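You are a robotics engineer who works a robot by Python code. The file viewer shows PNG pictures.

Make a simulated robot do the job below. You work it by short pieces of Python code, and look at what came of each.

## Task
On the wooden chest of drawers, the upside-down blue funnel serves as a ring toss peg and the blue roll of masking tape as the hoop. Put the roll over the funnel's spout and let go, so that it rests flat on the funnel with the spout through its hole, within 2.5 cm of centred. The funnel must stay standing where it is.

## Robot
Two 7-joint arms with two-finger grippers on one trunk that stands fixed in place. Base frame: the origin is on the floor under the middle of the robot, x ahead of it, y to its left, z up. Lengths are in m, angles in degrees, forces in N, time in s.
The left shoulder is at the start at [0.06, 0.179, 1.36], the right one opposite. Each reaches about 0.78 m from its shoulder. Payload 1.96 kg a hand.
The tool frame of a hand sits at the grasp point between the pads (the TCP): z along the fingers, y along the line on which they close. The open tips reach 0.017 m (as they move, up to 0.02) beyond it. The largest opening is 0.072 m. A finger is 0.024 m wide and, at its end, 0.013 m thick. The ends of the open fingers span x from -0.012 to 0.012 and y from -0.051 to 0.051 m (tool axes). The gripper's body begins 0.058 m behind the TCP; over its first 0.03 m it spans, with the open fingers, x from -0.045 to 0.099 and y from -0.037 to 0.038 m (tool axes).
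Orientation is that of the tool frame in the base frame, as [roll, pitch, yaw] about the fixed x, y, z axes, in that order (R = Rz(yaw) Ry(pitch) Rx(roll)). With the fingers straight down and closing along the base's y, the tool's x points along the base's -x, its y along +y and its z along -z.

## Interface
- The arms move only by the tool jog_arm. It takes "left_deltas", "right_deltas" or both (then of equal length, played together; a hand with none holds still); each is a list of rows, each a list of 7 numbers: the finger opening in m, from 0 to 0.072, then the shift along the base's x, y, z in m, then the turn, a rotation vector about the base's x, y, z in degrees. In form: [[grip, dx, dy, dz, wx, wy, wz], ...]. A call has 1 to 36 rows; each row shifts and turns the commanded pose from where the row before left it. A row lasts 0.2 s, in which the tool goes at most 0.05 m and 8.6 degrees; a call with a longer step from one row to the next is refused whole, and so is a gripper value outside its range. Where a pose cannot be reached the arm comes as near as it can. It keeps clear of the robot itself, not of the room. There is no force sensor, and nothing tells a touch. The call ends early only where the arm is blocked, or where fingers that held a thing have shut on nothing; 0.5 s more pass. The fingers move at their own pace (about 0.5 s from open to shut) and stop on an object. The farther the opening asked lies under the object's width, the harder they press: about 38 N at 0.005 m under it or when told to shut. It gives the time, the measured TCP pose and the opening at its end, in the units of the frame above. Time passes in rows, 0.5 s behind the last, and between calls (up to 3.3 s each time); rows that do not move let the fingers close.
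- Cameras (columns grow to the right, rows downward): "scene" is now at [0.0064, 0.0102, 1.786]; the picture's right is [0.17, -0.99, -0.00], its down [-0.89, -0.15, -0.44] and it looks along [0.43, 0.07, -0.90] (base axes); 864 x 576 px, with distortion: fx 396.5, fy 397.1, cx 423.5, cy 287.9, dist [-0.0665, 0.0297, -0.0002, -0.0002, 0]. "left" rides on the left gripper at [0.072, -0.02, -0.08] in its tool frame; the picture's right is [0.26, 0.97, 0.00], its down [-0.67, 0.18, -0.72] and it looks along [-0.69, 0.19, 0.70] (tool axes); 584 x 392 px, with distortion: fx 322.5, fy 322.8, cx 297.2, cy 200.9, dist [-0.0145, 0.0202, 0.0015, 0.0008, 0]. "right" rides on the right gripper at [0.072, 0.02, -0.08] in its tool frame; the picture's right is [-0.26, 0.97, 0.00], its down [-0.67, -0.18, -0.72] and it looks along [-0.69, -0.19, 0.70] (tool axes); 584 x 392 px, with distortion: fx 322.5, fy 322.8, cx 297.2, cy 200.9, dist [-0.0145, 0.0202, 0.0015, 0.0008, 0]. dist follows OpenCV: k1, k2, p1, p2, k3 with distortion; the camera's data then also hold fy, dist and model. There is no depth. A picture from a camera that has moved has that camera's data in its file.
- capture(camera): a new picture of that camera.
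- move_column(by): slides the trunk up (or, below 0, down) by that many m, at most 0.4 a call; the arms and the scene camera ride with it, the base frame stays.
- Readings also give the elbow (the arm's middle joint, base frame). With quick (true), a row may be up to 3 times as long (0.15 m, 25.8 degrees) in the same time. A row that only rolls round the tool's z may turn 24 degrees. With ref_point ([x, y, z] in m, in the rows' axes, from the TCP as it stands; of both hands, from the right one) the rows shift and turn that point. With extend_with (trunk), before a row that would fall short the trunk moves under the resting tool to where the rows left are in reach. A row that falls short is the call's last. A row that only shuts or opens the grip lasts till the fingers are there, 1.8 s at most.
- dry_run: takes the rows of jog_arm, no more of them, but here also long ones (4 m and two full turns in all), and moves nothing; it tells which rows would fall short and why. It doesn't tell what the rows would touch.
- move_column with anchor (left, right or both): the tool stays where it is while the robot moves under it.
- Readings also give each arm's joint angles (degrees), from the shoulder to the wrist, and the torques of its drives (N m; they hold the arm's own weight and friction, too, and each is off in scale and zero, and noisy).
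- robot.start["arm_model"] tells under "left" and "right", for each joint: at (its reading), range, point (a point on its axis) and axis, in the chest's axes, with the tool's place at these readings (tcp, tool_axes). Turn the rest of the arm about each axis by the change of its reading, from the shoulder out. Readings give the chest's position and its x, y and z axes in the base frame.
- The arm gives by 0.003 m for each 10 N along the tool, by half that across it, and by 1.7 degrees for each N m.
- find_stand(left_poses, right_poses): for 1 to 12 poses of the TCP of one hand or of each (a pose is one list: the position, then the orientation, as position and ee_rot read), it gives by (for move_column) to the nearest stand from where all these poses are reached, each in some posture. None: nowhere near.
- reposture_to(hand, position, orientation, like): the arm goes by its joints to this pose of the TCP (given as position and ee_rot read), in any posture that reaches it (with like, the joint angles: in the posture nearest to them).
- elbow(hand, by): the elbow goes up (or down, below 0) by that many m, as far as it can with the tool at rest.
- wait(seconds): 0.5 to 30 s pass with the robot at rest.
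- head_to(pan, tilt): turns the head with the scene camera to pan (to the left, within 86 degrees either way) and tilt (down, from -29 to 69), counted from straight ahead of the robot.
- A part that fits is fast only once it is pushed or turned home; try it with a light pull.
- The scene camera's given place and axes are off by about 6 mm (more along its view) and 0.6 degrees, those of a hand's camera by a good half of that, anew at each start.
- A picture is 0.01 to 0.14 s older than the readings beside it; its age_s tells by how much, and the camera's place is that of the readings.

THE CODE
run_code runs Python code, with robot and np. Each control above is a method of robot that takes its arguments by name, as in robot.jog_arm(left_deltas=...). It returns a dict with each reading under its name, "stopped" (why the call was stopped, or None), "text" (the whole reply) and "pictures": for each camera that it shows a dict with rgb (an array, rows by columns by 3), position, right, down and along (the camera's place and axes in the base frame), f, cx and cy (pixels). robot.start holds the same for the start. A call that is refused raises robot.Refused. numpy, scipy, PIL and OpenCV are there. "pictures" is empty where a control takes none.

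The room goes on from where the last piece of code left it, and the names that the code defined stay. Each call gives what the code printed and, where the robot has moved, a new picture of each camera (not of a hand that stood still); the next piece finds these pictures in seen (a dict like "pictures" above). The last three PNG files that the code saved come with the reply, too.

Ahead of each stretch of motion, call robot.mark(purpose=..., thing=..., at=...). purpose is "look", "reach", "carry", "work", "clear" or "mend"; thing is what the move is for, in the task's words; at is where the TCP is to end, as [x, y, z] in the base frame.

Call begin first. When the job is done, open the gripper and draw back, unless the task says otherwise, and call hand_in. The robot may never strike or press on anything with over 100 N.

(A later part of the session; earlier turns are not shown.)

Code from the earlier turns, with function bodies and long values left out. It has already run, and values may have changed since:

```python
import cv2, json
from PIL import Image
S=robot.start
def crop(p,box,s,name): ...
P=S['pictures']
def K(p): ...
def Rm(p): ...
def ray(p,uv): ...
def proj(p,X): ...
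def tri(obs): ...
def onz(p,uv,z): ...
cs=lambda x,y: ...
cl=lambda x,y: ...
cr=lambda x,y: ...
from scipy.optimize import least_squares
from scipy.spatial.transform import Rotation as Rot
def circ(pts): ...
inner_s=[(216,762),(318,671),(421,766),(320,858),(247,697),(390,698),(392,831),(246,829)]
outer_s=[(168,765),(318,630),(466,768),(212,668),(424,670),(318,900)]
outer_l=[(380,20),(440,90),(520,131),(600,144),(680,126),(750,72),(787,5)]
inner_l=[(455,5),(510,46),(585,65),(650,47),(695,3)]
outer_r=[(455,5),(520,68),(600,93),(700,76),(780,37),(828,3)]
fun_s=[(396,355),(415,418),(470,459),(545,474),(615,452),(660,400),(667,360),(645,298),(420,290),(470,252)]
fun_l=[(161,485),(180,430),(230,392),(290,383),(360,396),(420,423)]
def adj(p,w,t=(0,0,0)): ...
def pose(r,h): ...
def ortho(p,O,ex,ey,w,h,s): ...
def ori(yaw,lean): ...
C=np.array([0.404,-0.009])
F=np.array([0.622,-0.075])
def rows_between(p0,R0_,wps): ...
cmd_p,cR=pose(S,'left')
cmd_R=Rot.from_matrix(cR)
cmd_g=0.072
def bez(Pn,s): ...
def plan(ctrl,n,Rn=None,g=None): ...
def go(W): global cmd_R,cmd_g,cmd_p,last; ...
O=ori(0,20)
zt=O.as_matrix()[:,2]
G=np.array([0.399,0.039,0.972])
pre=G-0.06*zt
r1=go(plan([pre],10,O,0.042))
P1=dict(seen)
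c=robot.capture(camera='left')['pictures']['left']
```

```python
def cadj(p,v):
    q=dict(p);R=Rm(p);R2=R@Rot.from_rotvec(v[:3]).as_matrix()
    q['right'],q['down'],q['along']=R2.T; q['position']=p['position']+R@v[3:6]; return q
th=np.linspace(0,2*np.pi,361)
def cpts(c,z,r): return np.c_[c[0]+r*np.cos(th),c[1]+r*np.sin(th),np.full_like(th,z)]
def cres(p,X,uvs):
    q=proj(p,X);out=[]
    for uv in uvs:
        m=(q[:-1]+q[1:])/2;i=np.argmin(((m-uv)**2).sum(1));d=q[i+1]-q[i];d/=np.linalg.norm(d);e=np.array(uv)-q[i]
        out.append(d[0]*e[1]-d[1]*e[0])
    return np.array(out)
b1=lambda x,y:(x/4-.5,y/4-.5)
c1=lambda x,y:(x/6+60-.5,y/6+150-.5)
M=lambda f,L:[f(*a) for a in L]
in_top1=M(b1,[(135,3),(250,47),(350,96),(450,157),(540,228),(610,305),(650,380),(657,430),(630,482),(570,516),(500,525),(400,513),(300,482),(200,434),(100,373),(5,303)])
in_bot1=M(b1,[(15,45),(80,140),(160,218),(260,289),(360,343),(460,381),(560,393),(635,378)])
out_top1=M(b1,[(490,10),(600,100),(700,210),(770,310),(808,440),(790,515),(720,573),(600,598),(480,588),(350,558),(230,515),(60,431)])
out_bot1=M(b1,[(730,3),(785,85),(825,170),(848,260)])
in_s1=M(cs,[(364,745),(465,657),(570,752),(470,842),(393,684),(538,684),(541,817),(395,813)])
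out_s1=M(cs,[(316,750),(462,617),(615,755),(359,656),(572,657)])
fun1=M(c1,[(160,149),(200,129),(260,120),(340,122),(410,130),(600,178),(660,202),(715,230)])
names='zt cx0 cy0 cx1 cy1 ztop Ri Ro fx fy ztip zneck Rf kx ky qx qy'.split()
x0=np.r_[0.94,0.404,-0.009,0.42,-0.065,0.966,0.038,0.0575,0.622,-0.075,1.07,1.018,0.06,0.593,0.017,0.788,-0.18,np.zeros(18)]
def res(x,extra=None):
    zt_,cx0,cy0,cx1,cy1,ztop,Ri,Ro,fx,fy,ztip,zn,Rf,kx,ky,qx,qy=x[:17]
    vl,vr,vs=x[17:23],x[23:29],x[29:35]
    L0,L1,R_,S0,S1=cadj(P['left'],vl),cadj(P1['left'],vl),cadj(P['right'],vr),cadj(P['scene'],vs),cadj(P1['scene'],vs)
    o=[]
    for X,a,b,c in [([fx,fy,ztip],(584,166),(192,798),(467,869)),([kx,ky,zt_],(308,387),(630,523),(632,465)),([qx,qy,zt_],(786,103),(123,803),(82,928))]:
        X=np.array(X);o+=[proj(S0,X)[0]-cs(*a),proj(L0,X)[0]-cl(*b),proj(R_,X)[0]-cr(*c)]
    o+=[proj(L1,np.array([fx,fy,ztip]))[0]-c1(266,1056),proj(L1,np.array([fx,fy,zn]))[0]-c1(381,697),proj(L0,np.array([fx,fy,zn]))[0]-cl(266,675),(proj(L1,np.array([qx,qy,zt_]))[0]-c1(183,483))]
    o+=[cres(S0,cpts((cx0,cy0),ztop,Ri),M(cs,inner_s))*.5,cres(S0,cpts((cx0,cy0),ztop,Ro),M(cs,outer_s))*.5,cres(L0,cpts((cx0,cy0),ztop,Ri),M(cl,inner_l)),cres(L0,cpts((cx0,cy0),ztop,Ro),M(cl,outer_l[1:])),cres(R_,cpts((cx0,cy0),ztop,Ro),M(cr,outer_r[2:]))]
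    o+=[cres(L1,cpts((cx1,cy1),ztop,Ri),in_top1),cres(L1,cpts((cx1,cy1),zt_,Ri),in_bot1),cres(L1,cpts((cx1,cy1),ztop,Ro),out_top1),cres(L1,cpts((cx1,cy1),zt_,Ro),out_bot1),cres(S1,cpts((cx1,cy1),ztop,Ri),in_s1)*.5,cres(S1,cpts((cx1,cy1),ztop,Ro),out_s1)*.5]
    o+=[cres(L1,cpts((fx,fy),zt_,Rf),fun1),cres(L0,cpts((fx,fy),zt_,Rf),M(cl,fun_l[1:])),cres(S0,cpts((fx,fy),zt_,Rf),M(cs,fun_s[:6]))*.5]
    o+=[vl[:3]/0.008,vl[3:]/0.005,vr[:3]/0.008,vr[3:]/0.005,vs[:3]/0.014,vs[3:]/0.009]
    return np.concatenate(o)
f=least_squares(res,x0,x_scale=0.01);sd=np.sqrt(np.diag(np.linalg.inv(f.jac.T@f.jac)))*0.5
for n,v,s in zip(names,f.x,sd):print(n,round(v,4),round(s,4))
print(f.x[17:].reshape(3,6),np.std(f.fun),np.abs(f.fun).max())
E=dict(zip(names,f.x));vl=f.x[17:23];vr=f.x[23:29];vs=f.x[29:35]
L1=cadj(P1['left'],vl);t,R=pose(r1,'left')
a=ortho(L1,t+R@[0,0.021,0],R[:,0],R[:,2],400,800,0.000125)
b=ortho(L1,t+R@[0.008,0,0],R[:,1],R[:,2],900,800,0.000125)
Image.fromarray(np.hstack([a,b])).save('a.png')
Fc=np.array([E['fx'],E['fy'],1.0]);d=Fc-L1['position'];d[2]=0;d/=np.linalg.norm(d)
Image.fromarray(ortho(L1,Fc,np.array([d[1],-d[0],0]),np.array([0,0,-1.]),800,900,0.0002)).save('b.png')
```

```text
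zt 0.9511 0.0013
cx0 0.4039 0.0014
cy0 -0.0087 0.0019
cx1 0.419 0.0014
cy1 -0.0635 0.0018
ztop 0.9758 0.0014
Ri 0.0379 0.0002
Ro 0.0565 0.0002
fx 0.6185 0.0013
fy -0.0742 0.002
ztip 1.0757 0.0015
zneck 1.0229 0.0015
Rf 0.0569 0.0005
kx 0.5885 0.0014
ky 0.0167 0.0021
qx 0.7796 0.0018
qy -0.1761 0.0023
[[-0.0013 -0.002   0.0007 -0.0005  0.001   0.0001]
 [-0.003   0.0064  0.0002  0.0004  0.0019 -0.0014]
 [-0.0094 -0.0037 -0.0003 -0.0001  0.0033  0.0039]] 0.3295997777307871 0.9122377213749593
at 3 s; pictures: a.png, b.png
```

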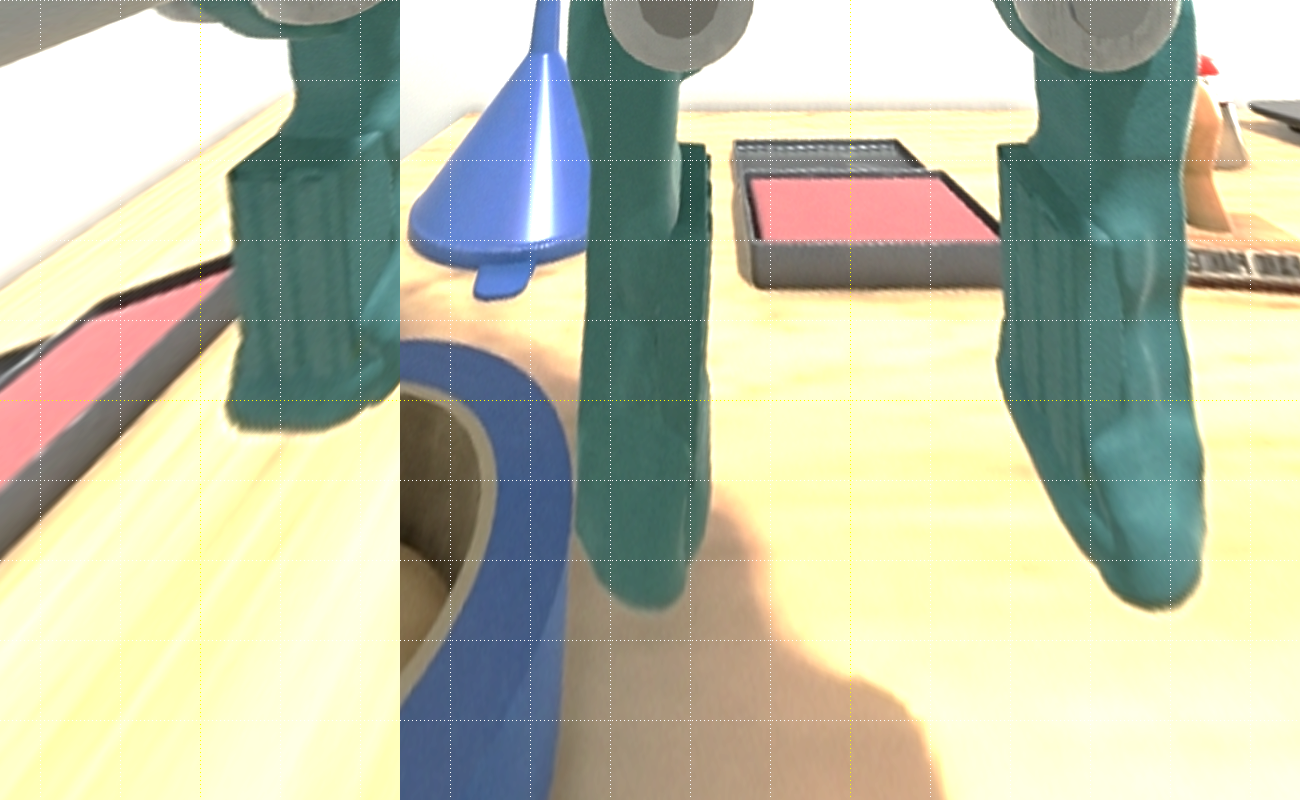

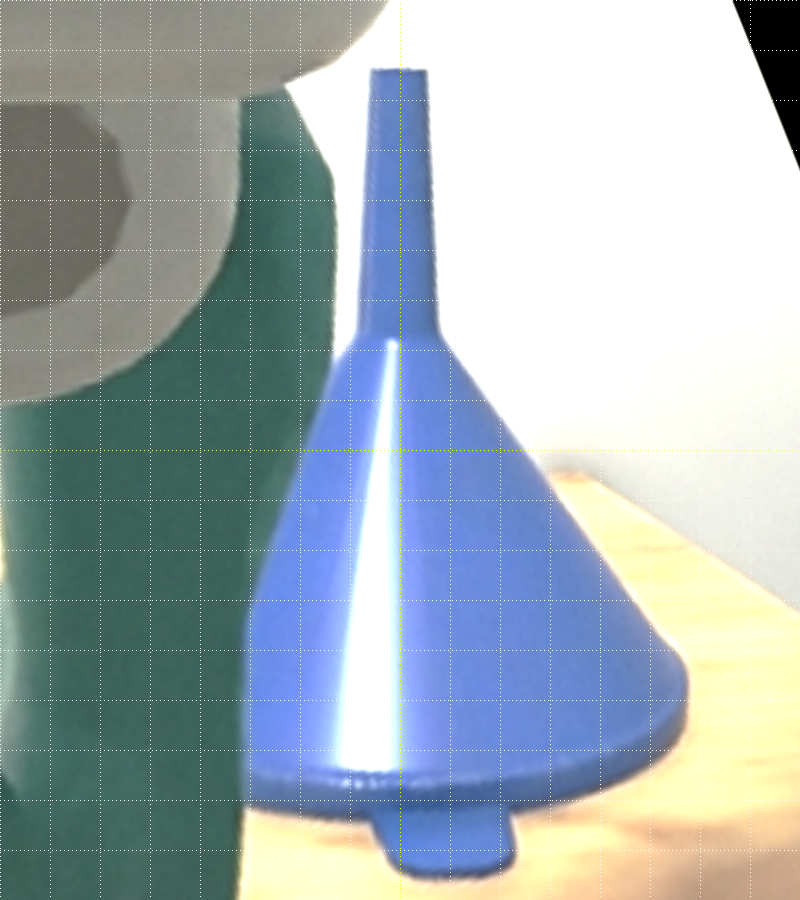

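```python
G=np.array([0.416,-0.019,0.980])
W=plan([[0.398,-0.019,1.03],[0.408,-0.019,1.02],G],8)
for w in W: print(np.array(w[1]))
robot.mark(purpose='reach',thing='blue roll of masking tape',at=G.tolist())
r2=go(W)
```

```text
[0.3799 0.0349 1.0285]
[0.3838 0.024  1.0285]
[0.3899 0.009  1.0276]
[ 0.3982 -0.0071  1.0233]
[ 0.4071 -0.0169  1.0107]
[ 0.4124 -0.0188  0.9955]
[ 0.4151 -0.019   0.9843]
[ 0.416 -0.019  0.98 ]
None [ 0.416 -0.019  0.98 ]
time: 5.1
left_position: [0.4131, -0.0189, 0.9799]
left_ee_rot: [-179.9, 19.8, -180.0]
left_opening: 0.0418
left_joint angles: [-49.4, 63.4, -15.3, 107.4, -0.9, -4.7, 45.1]
left_joint torques: [0.45, -12.08, -2.65, -2.53, 0.06, -0.45, -0.07]
left_elbow: [0.2343, -0.0102, 1.4511]
right_position: [0.3802, -0.2077, 1.2313]
right_ee_rot: [-179.9, -0.1, 180.0]
right_opening: 0.0721
right_joint angles: [11.5, 9.4, 6.8, 126.7, -1.6, 44.0, -3.6]
right_joint torques: [1.2, -7.28, -0.08, -5.52, -0.04, 0.14, -0.12]
right_elbow: [0.1375, -0.1913, 1.6217]
left joints allow a turn about the tool's z of: [180.0, -260.0]
trunk travel left (down, up): [-0.905, 0.085]
chest position: [0.0025, -0.0014, 1.3586]
chest axes: [[1.0, 0.0, -0.0015], [0.0, 1.0, 0.0009], [0.0015, -0.0009, 1.0]]
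head pan, tilt: [9.6, 63.7]
at 5 s; pictures: scene, left
```

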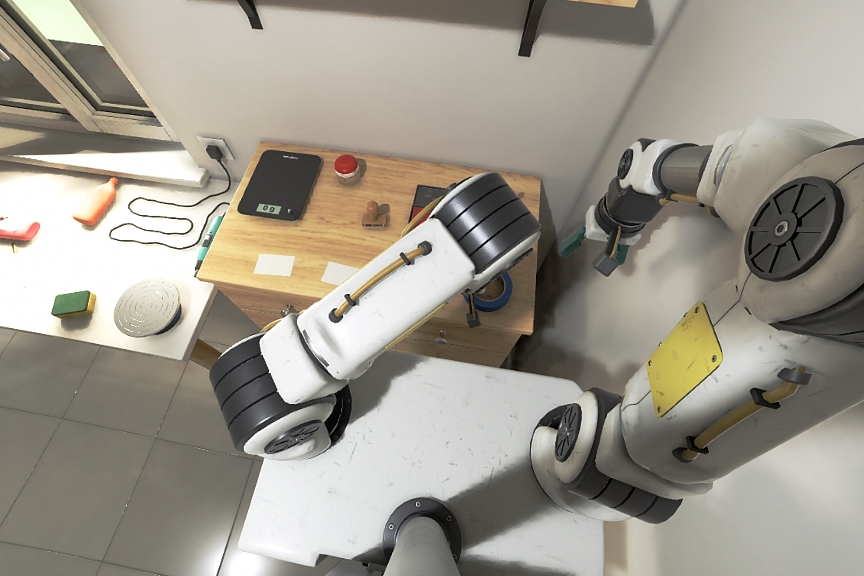

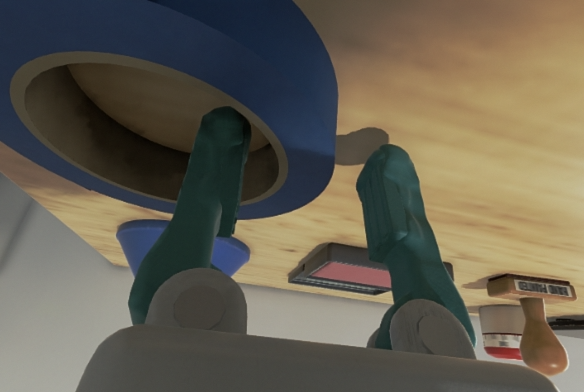

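```python
P2=dict(seen)
def overlay(p,curves,name,box=(0,0,440,330),s=3,gain=1.7):
    im=np.clip(cv2.resize(p['rgb'],None,fx=s,fy=s,interpolation=cv2.INTER_CUBIC)*gain,0,255).astype(np.uint8)
    for X in curves:
        for u,v in proj(p,X[::3] if len(X)>100 else X):
            if abs(u)<2000 and abs(v)<2000: cv2.circle(im,(int(round((u+.5)*s-.5)),int(round((v+.5)*s-.5))),1,(255,60,60),-1)
    Image.fromarray(im[box[1]*s:box[3]*s,box[0]*s:box[2]*s]).save(name)
L2=cadj(P2['left'],vl);c=(E['cx1'],E['cy1'])
overlay(L2,[cpts(c,z,r) for z in(E['zt'],E['ztop']) for r in (E['Ri'],E['Ro'])]+[cpts((E['fx'],E['fy']),E['zt'],E['Rf'])],'a.png')
overlay(L2,[],'b.png')
for r,p in((S,P),(r1,P1),(r2,P2)):
    t,R=pose(r,'left');print(R.T@(p['left']['position']-t))
```

```text
[ 0.0726 -0.0189 -0.0796]
[ 0.0732 -0.0182 -0.0792]
[ 0.0726 -0.0192 -0.0788]
at 5 s; pictures: a.png, b.png
```

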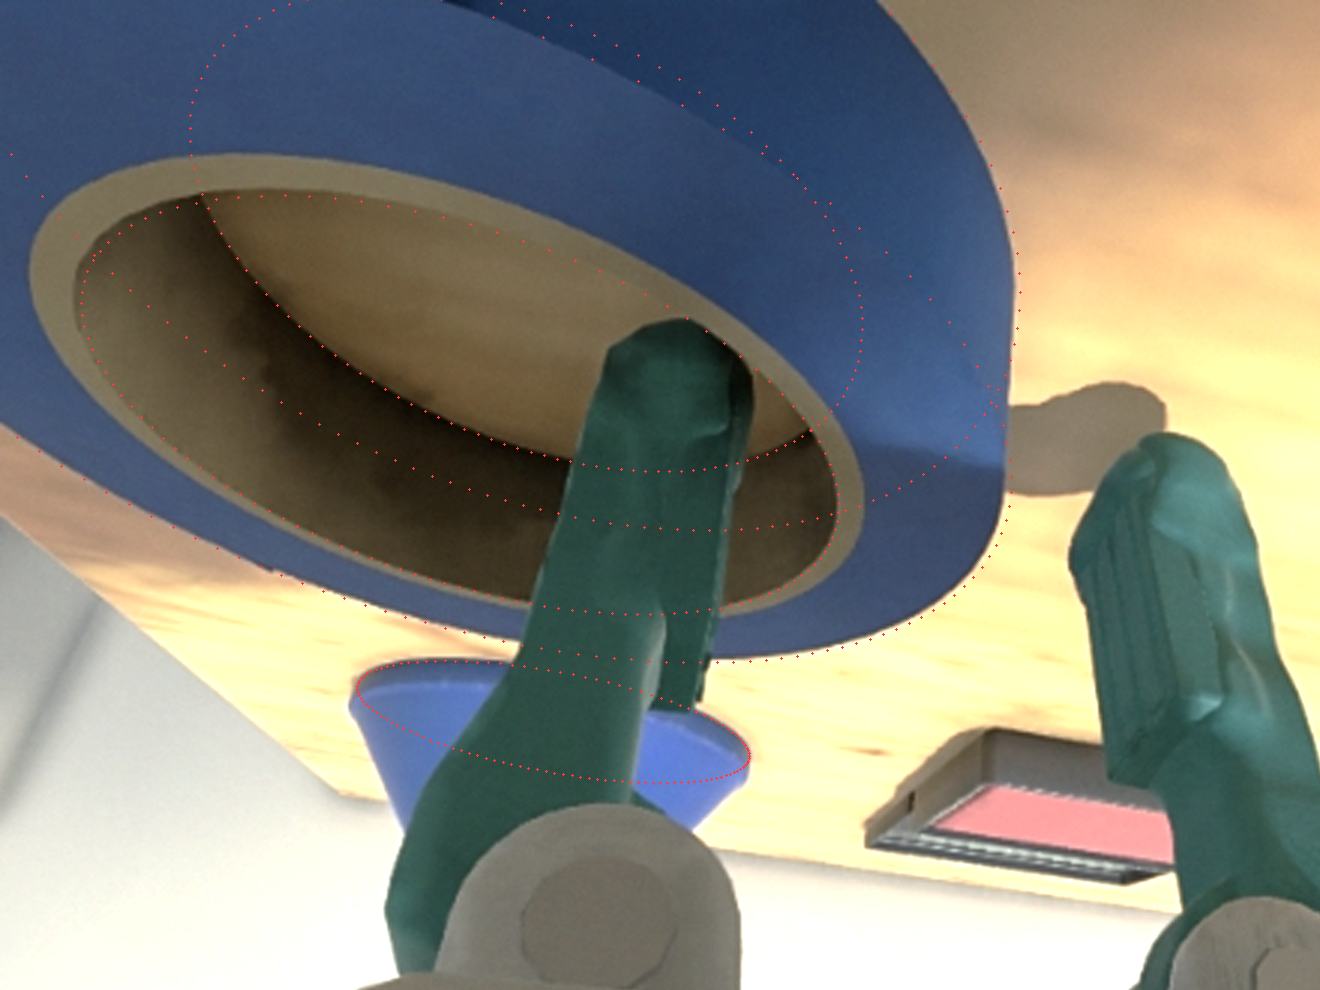

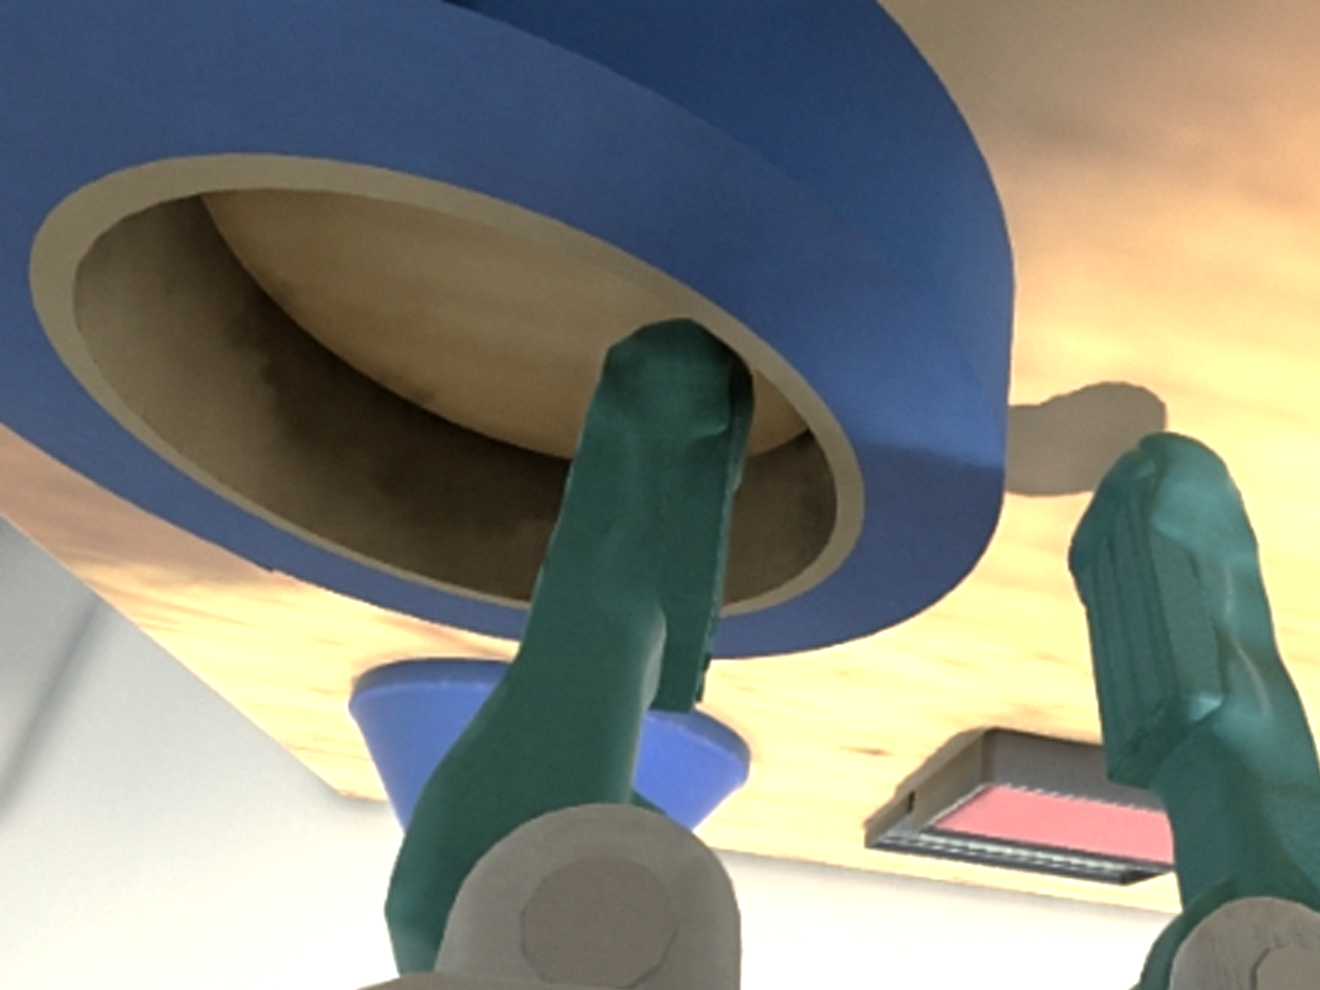

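```python
r3=go([(0.013,cmd_p,cmd_R)])
```

```text
None [ 0.416 -0.019  0.98 ]
time: 6.1
left_position: [0.4129, -0.0189, 0.9803]
left_ee_rot: [-180.0, 20.2, -179.9]
left_opening: 0.0166
left_joint angles: [-50.0, 63.4, -15.8, 107.6, -0.6, -5.0, 45.3]
left_joint torques: [-0.04, -11.29, -3.09, -2.9, 0.11, -0.41, -0.06]
left_elbow: [0.2296, -0.0121, 1.4499]
right_position: [0.3802, -0.2078, 1.2313]
right_ee_rot: [-179.9, -0.1, 180.0]
right_opening: 0.0721
right_joint angles: [11.5, 9.4, 6.8, 126.7, -1.6, 44.1, -3.6]
right_joint torques: [0.83, -7.72, -0.02, -5.08, -0.05, 0.12, -0.05]
right_elbow: [0.1375, -0.1913, 1.6217]
left joints allow a turn about the tool's z of: [180.0, -260.0]
trunk travel left (down, up): [-0.905, 0.085]
chest position: [0.0026, -0.0013, 1.3586]
chest axes: [[1.0, 0.0, -0.0016], [0.0, 1.0, 0.0008], [0.0016, -0.0008, 1.0]]
head pan, tilt: [9.6, 63.7]
at 6 s; pictures: scene, left
```

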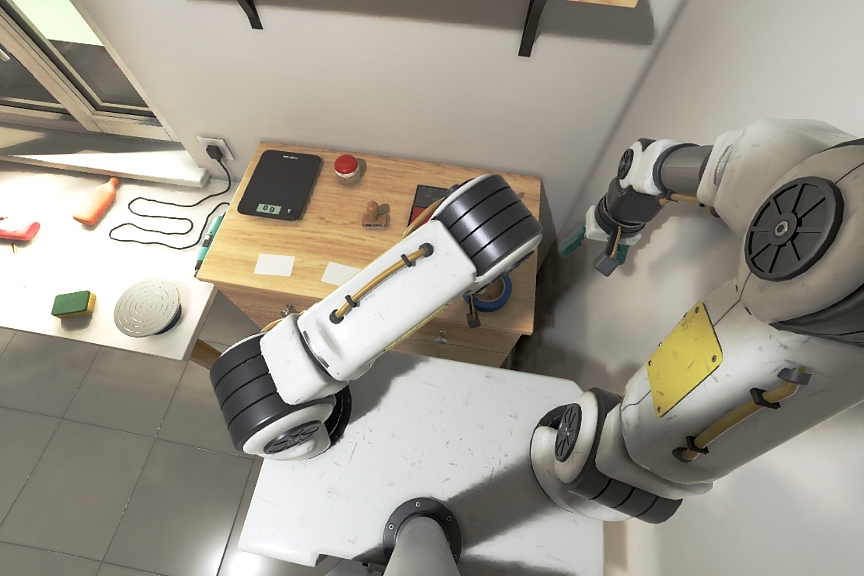

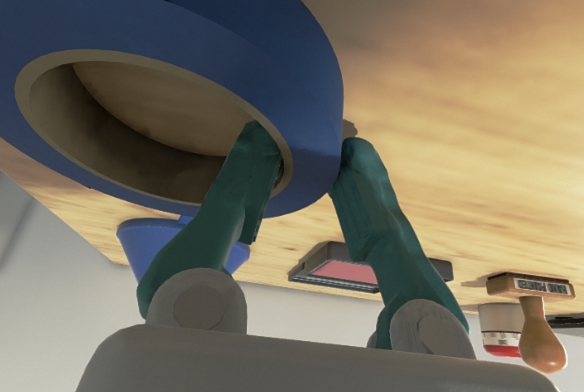

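```python
P3=dict(seen)
A=np.array([0.614,-0.031,1.13])
W=plan([[0.416,-0.019,1.13],[0.48,-0.025,1.155],A],16)
d=robot.dry_run(left_deltas=rows_between(cmd_p,cmd_R,W+[(0.013,[0.614,-0.031,1.025],cmd_R)]));print(d['text'])
if 'every row' in d['text']:
    robot.mark(purpose='carry',thing='blue roll of masking tape',at=[0.614,-0.031,1.027])
    r4=go(W)
```

```text
every row is in reach
None [ 0.614 -0.031  1.13 ]
time: 9.6
left_position: [0.6131, -0.0305, 1.1291]
left_ee_rot: [180.0, 20.1, 180.0]
left_opening: 0.0166
left_joint angles: [-28.1, 61.2, -8.4, 64.7, -2.1, 36.0, 26.7]
left_joint torques: [0.52, -15.82, -1.36, -7.64, -0.05, -0.64, -0.11]
left_elbow: [0.2839, 0.0637, 1.4623]
right_position: [0.3802, -0.2076, 1.2313]
right_ee_rot: [-179.9, -0.1, 180.0]
right_opening: 0.0721
right_joint angles: [11.5, 9.2, 6.8, 126.9, -1.6, 44.0, -3.7]
right_joint torques: [0.85, -7.1, 0.14, -5.56, -0.04, 0.14, -0.09]
right_elbow: [0.1346, -0.1894, 1.6222]
left joints allow a turn about the tool's z of: [220.0, -170.0]
trunk travel left (down, up): [-0.905, 0.085]
chest position: [0.0025, -0.0011, 1.3594]
chest axes: [[1.0, 0.0, -0.0023], [0.0, 1.0, 0.0007], [0.0023, -0.0007, 1.0]]
head pan, tilt: [9.6, 63.7]
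at 10 s; pictures: scene, left
```

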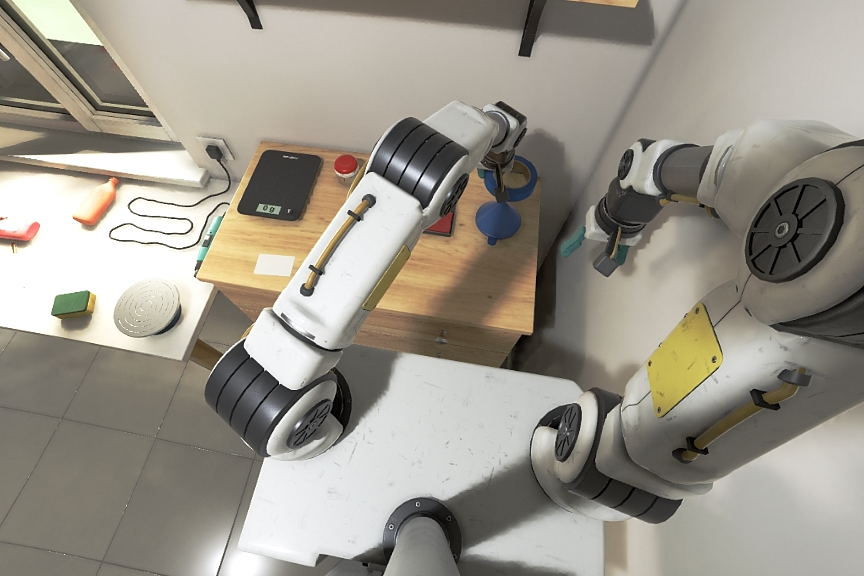

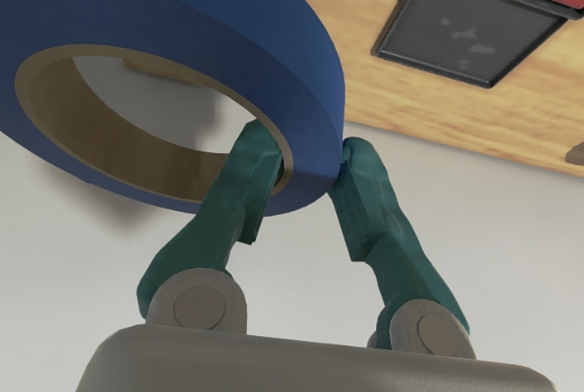

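```python
P4=dict(seen)
from scipy.ndimage import map_coordinates,gaussian_filter
def rollc(v,r,dz):
    return cpts((0,0),dz,r)@Rot.from_rotvec([v[3],v[4],0]).as_matrix().T+v[:3]
H=E['ztop']-E['zt'];Ri=E['Ri'];Ro=E['Ro'];Rc=Ri+0.003
def snap(p,X,w=8,thr=0.03):
    im=p['rgb'].astype(float);f=gaussian_filter((im[...,2]-im[...,0])/(im.sum(2)/3+8),0.7)
    teal=gaussian_filter(((im[...,1]-im[...,0]>12)&(im[...,1]>im[...,2]-8)).astype(float),2)
    q=proj(p,X);out=[];s=np.arange(-w,w+.01,.25)
    for i in range(0,360,4):
        d=q[i+1]-q[i];n=np.array([d[1],-d[0]])/np.linalg.norm(d);l=q[i]+s[:,None]*n
        if l.min()<1 or l[:,0].max()>im.shape[1]-2 or l[:,1].max()>im.shape[0]-2: continue
        if map_coordinates(teal,l.T[::-1],order=1).max()>0.3: continue
        g=np.gradient(map_coordinates(f,l.T[::-1],order=3),s);out.append((l,g))
    return out
def pick(o,sg,thr=0.06): return [l[np.argmax(sg*g)] for l,g in o if (sg*g).max()>thr]
def fitroll(p,v0,name=None):
    v=np.array(v0,float)
    for w in (9,4,3):
        a=snap(p,rollc(v,Rc,0),w);sg=np.sign(sum(g[len(g)//4:-len(g)//4].sum() for l,g in a))
        a=pick(a,sg);b=pick(snap(p,rollc(v,Ro,0),w),-sg);c=pick(snap(p,rollc(v,Ro,-H),w),-sg)
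        r=least_squares(lambda v:np.r_[cres(p,rollc(v,Rc,0),a),cres(p,rollc(v,Ro,0),b),cres(p,rollc(v,Ro,-H),c)],v,loss='cauchy',f_scale=0.7,x_scale=[.01,.01,.01,.1,.1]);v=r.x
    print('top centre',v[:3],'tilt',np.degrees(v[3:]),len(a),len(b),len(c),np.median(np.abs(r.fun)))
    if name: overlay(p,[rollc(v,Rc,0),rollc(v,Ro,0),rollc(v,Ro,-H),rollc(v,Ri,-H)],name)
    return v
v2=fitroll(cadj(P2['left'],vl),[0.419,-0.0635,0.9758,0,0])
v3=fitroll(cadj(P3['left'],vl),v2+[0,0.001,0,0,0])
v4=fitroll(cadj(P4['left'],vl),v3+np.r_[P4['left']['position']-P3['left']['position'],0,0],'a.png')
crop(P4['scene'],(420,90,570,260),6,'b.png')
print(E['fx'],E['fy'])
```

```text
top centre [ 0.4188 -0.0643  0.9753] tilt [-0.3269 -0.0902] 79 41 13 0.44431992255065017
top centre [ 0.4166 -0.0623  0.9763] tilt [-0.0818 -0.439 ] 76 32 13 0.3972533692243186
top centre [ 0.6158 -0.0746  1.1245] tilt [1.0444 0.1707] 76 35 13 0.35461778812139333
0.6185307361487433 -0.07419360325390882
at 10 s; pictures: a.png, b.png
```

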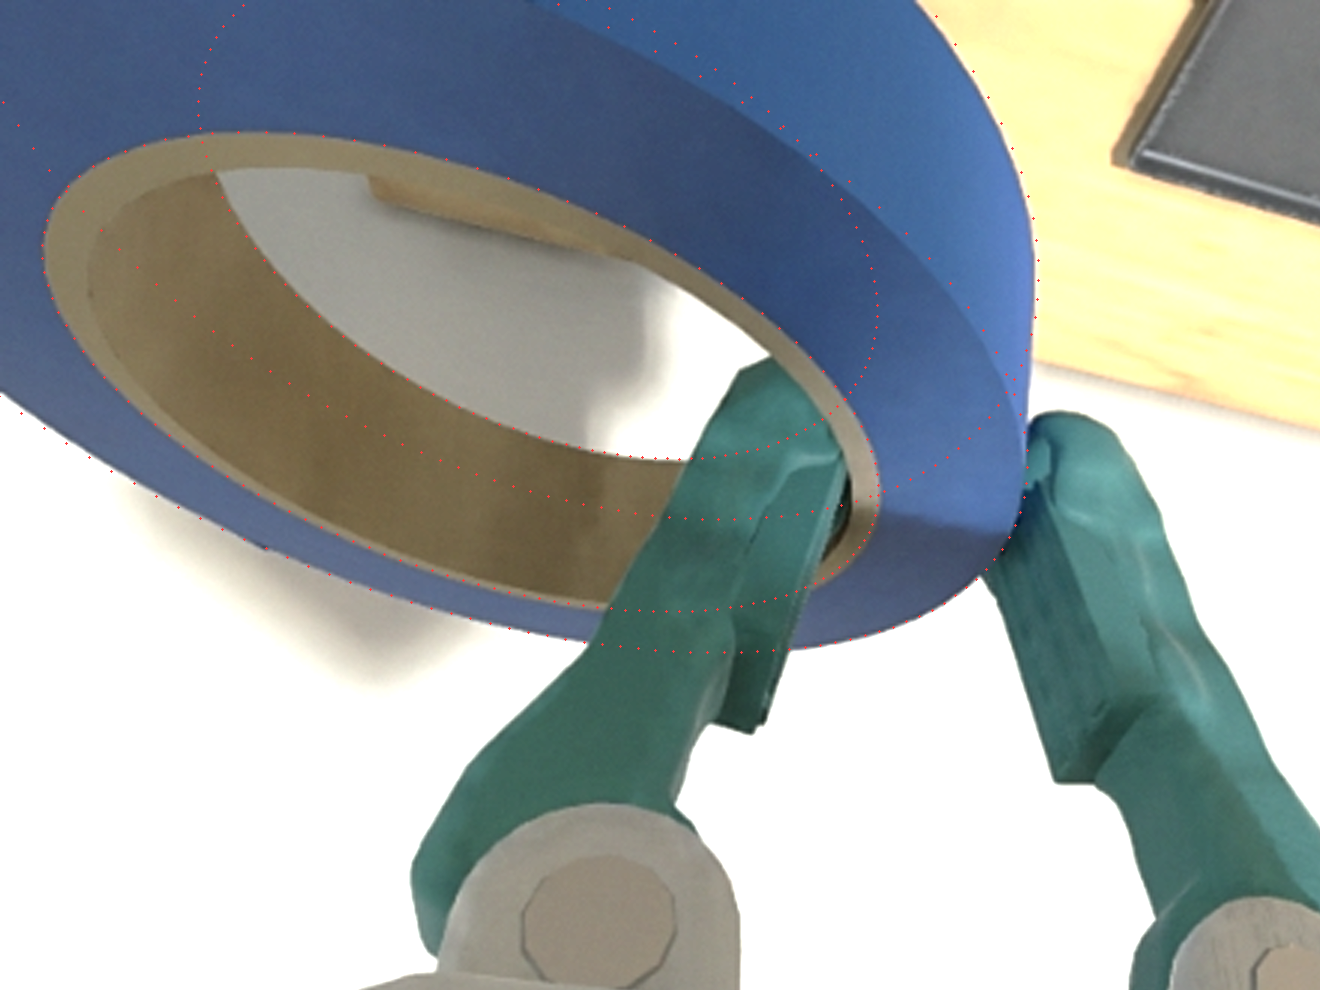

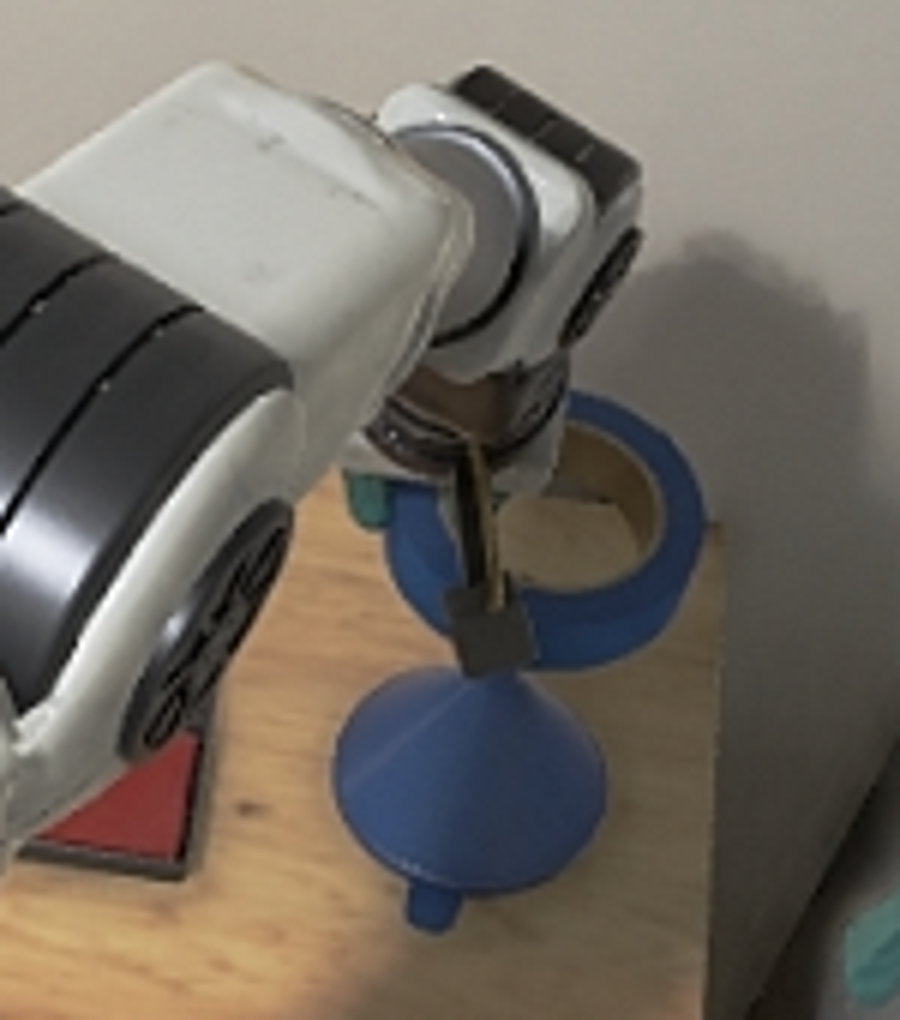

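```python
r5=go(plan([[0.616,-0.0305,1.10],[0.616,-0.0305,1.04]],8))
P5=dict(seen)
L5=cadj(P5['left'],vl)
v5=fitroll(L5,v4+np.r_[P5['left']['position']-P4['left']['position'],0,0])
def funnel(c): return [cpts(c,E['ztip'],0.0055)[::10],cpts(c,1.05,0.0068)[::10],cpts(c,E['zneck'],0.008)[::10],cpts(c,1.01,0.0176),cpts(c,E['zt'],E['Rf'])]
overlay(L5,funnel((E['fx'],E['fy'])),'a.png')
```

```text
None [ 0.616  -0.0305  1.04  ]
time: 11.7
left_position: [0.6161, -0.0294, 1.04]
left_ee_rot: [180.0, 20.1, -179.9]
left_opening: 0.0166
left_joint angles: [-27.4, 75.4, -8.3, 55.6, -1.8, 30.8, 27.9]
left_joint torques: [1.05, -16.27, -1.33, -8.1, -0.03, -0.64, -0.1]
left_elbow: [0.3011, 0.0611, 1.3948]
right_position: [0.3802, -0.2078, 1.2313]
right_ee_rot: [-179.9, -0.1, 180.0]
right_opening: 0.0721
right_joint angles: [11.5, 9.2, 6.8, 126.9, -1.6, 44.0, -3.7]
right_joint torques: [0.99, -7.29, 0.28, -5.49, -0.03, 0.15, -0.09]
right_elbow: [0.1346, -0.1894, 1.6222]
left joints allow a turn about the tool's z of: [220.0, -170.0]
trunk travel left (down, up): [-0.905, 0.085]
chest position: [0.0024, -0.0012, 1.3594]
chest axes: [[1.0, 0.0, -0.0022], [0.0, 1.0, 0.0008], [0.0022, -0.0008, 1.0]]
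head pan, tilt: [9.6, 63.7]
top centre [ 0.6159 -0.0746  1.1245] tilt [1.0463 0.1553] 76 35 13 0.3971297027923207
at 12 s; pictures: scene, left, a.png
```

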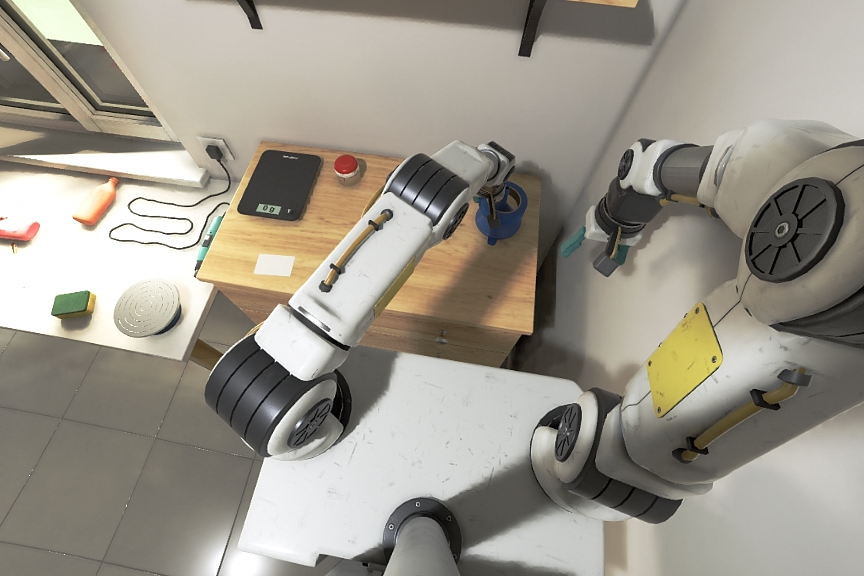

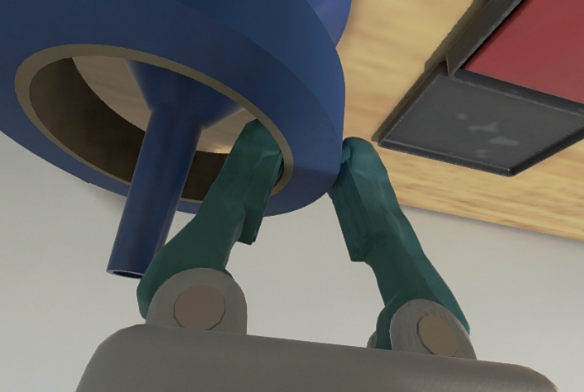

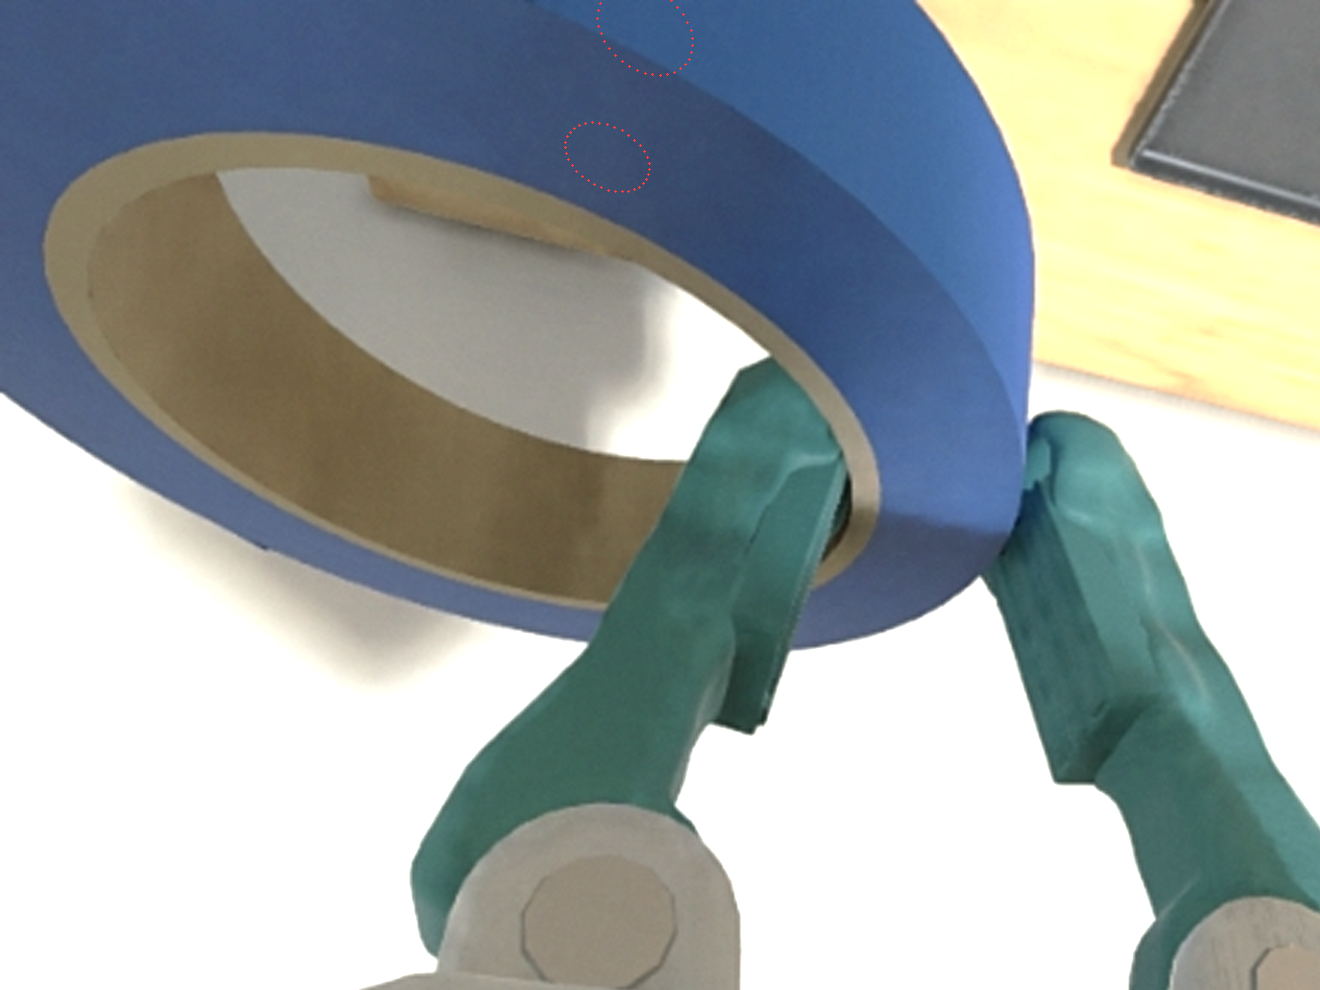

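```python
P5=dict(seen)
L5=cadj(P5['left'],vl)
v5=fitroll(L5,v4+np.r_[P5['left']['position']-P4['left']['position'],0,0])
overlay(L5,funnel((E['fx'],E['fy'])),'a.png')
t,R=pose(r5,'left')
Lt=dict(L5);Lt['position']=t+R@[0.070,-0.0225,-0.080]
Image.fromarray(ortho(Lt,t+R@[0.009,0,0],R[:,1],R[:,2],900,800,0.000125)).save('b.png')
print(R.T@(L5['position']-t))
```

```text
top centre [ 0.6187 -0.0724  1.0355] tilt [1.0593 0.2436] 70 27 11 0.2620562702861543
[ 0.0724 -0.0187 -0.0804]
at 12 s; pictures: a.png, b.png
```

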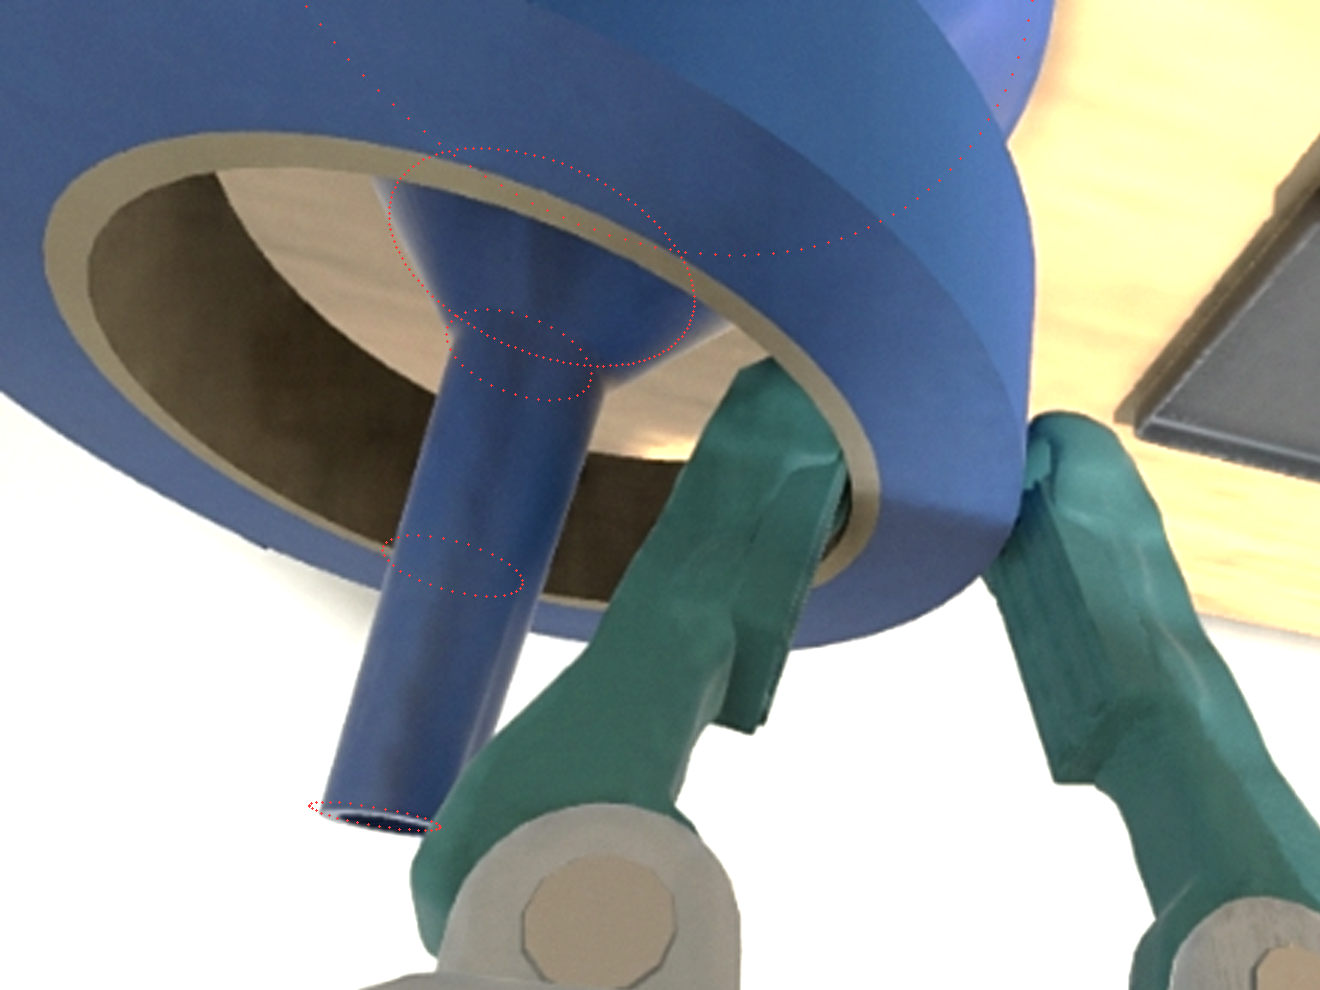

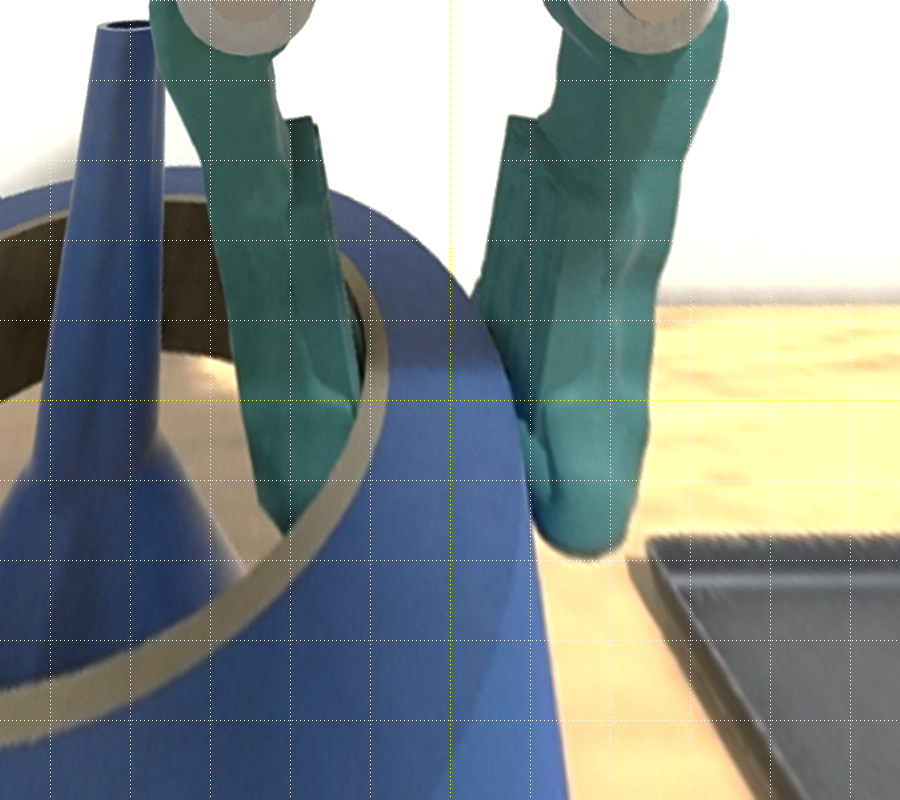

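```python
r6=go(plan([[0.616,-0.032,1.0265]],3))
robot.mark(purpose='clear',thing='blue roll of masking tape',at=[0.52,0.05,1.17])
r7=go([(0.0265,cmd_p,cmd_R)])
```

```text
None [ 0.616  -0.032   1.0265]
time: 12.8
left_position: [0.6135, -0.0305, 1.0256]
left_ee_rot: [180.0, 20.1, 180.0]
left_opening: 0.0166
left_joint angles: [-27.5, 77.7, -8.4, 53.9, -1.8, 30.3, 28.4]
left_joint torques: [0.93, -15.78, -1.72, -7.65, 0.0, -0.48, -0.08]
left_elbow: [0.3039, 0.0603, 1.3833]
right_position: [0.3801, -0.2077, 1.2313]
right_ee_rot: [-179.9, -0.1, 180.0]
right_opening: 0.0721
right_joint angles: [11.5, 9.2, 6.8, 126.9, -1.6, 44.0, -3.7]
right_joint torques: [0.74, -7.36, 0.07, -5.43, -0.03, 0.12, -0.06]
right_elbow: [0.1346, -0.1894, 1.6222]
left joints allow a turn about the tool's z of: [220.0, -170.0]
trunk travel left (down, up): [-0.905, 0.085]
chest position: [0.0024, -0.0011, 1.3594]
chest axes: [[1.0, 0.0, -0.0022], [0.0, 1.0, 0.0008], [0.0022, -0.0008, 1.0]]
head pan, tilt: [9.6, 63.7]
None [ 0.616  -0.032   1.0265]
time: 13.6
left_position: [0.614, -0.0305, 1.0257]
left_ee_rot: [180.0, 20.1, 180.0]
left_opening: 0.026
left_joint angles: [-27.5, 77.9, -8.4, 53.4, -1.8, 30.6, 28.4]
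left_joint torques: [0.67, -15.43, -1.54, -7.84, -0.04, -0.38, -0.08]
left_elbow: [0.3027, 0.0571, 1.381]
right_position: [0.3801, -0.2077, 1.2313]
right_ee_rot: [-179.9, -0.1, 180.0]
right_opening: 0.0721
right_joint angles: [11.5, 9.2, 6.8, 126.9, -1.6, 44.0, -3.6]
right_joint torques: [0.94, -7.02, 0.18, -5.47, -0.04, 0.14, -0.07]
right_elbow: [0.1346, -0.1894, 1.6222]
left joints allow a turn about the tool's z of: [220.0, -170.0]
trunk travel left (down, up): [-0.905, 0.085]
chest position: [0.0022, -0.0011, 1.3594]
chest axes: [[1.0, 0.0, -0.0021], [0.0, 1.0, 0.0007], [0.0021, -0.0007, 1.0]]
head pan, tilt: [9.6, 63.7]
at 14 s; pictures: scene, left
```

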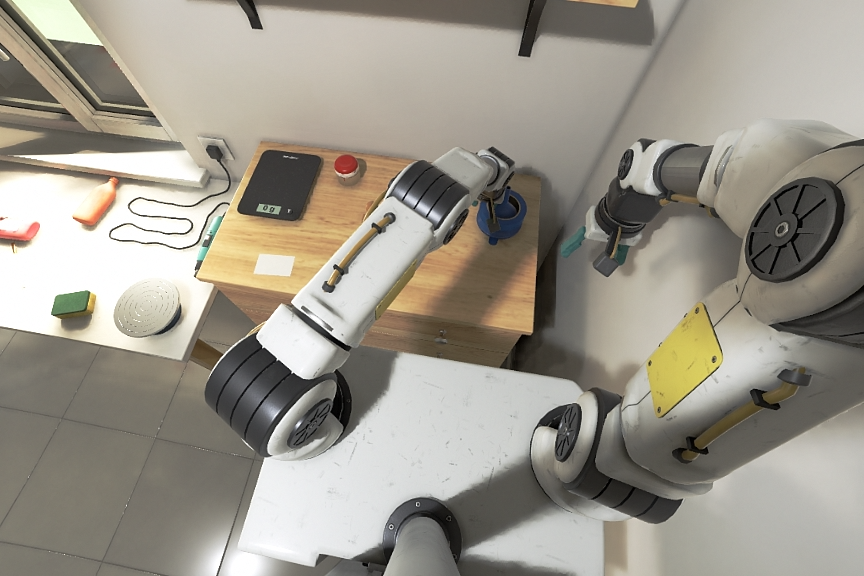

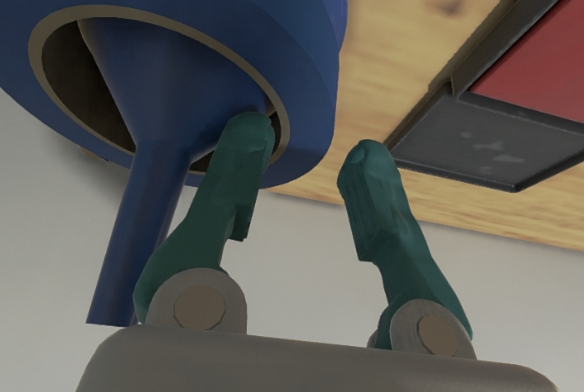

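```python
P7=dict(seen);L7=cadj(P7['left'],vl)
a=[(28,47),(45,16),(90,4),(150,14),(210,38),(260,75),(286,115),(288,143),(275,164),(110,159),(70,127),(40,85)]
v=least_squares(lambda v:cres(L7,rollc(v,Rc,0),a),[0.618,-0.074,1.007,0,0],x_scale=[.01,.01,.01,.1,.1]).x
v7=fitroll(L7,v)
overlay(L7,funnel((E['fx'],E['fy']))+[rollc(v7,Rc,0),rollc(v7,Ro,0),rollc(v7,Ro,-H)],'a.png')
```

```text
top centre [ 0.6185 -0.0781  1.0074] tilt [0.646 1.177] 67 36 12 0.42543795399114026
at 14 s; pictures: a.png
```

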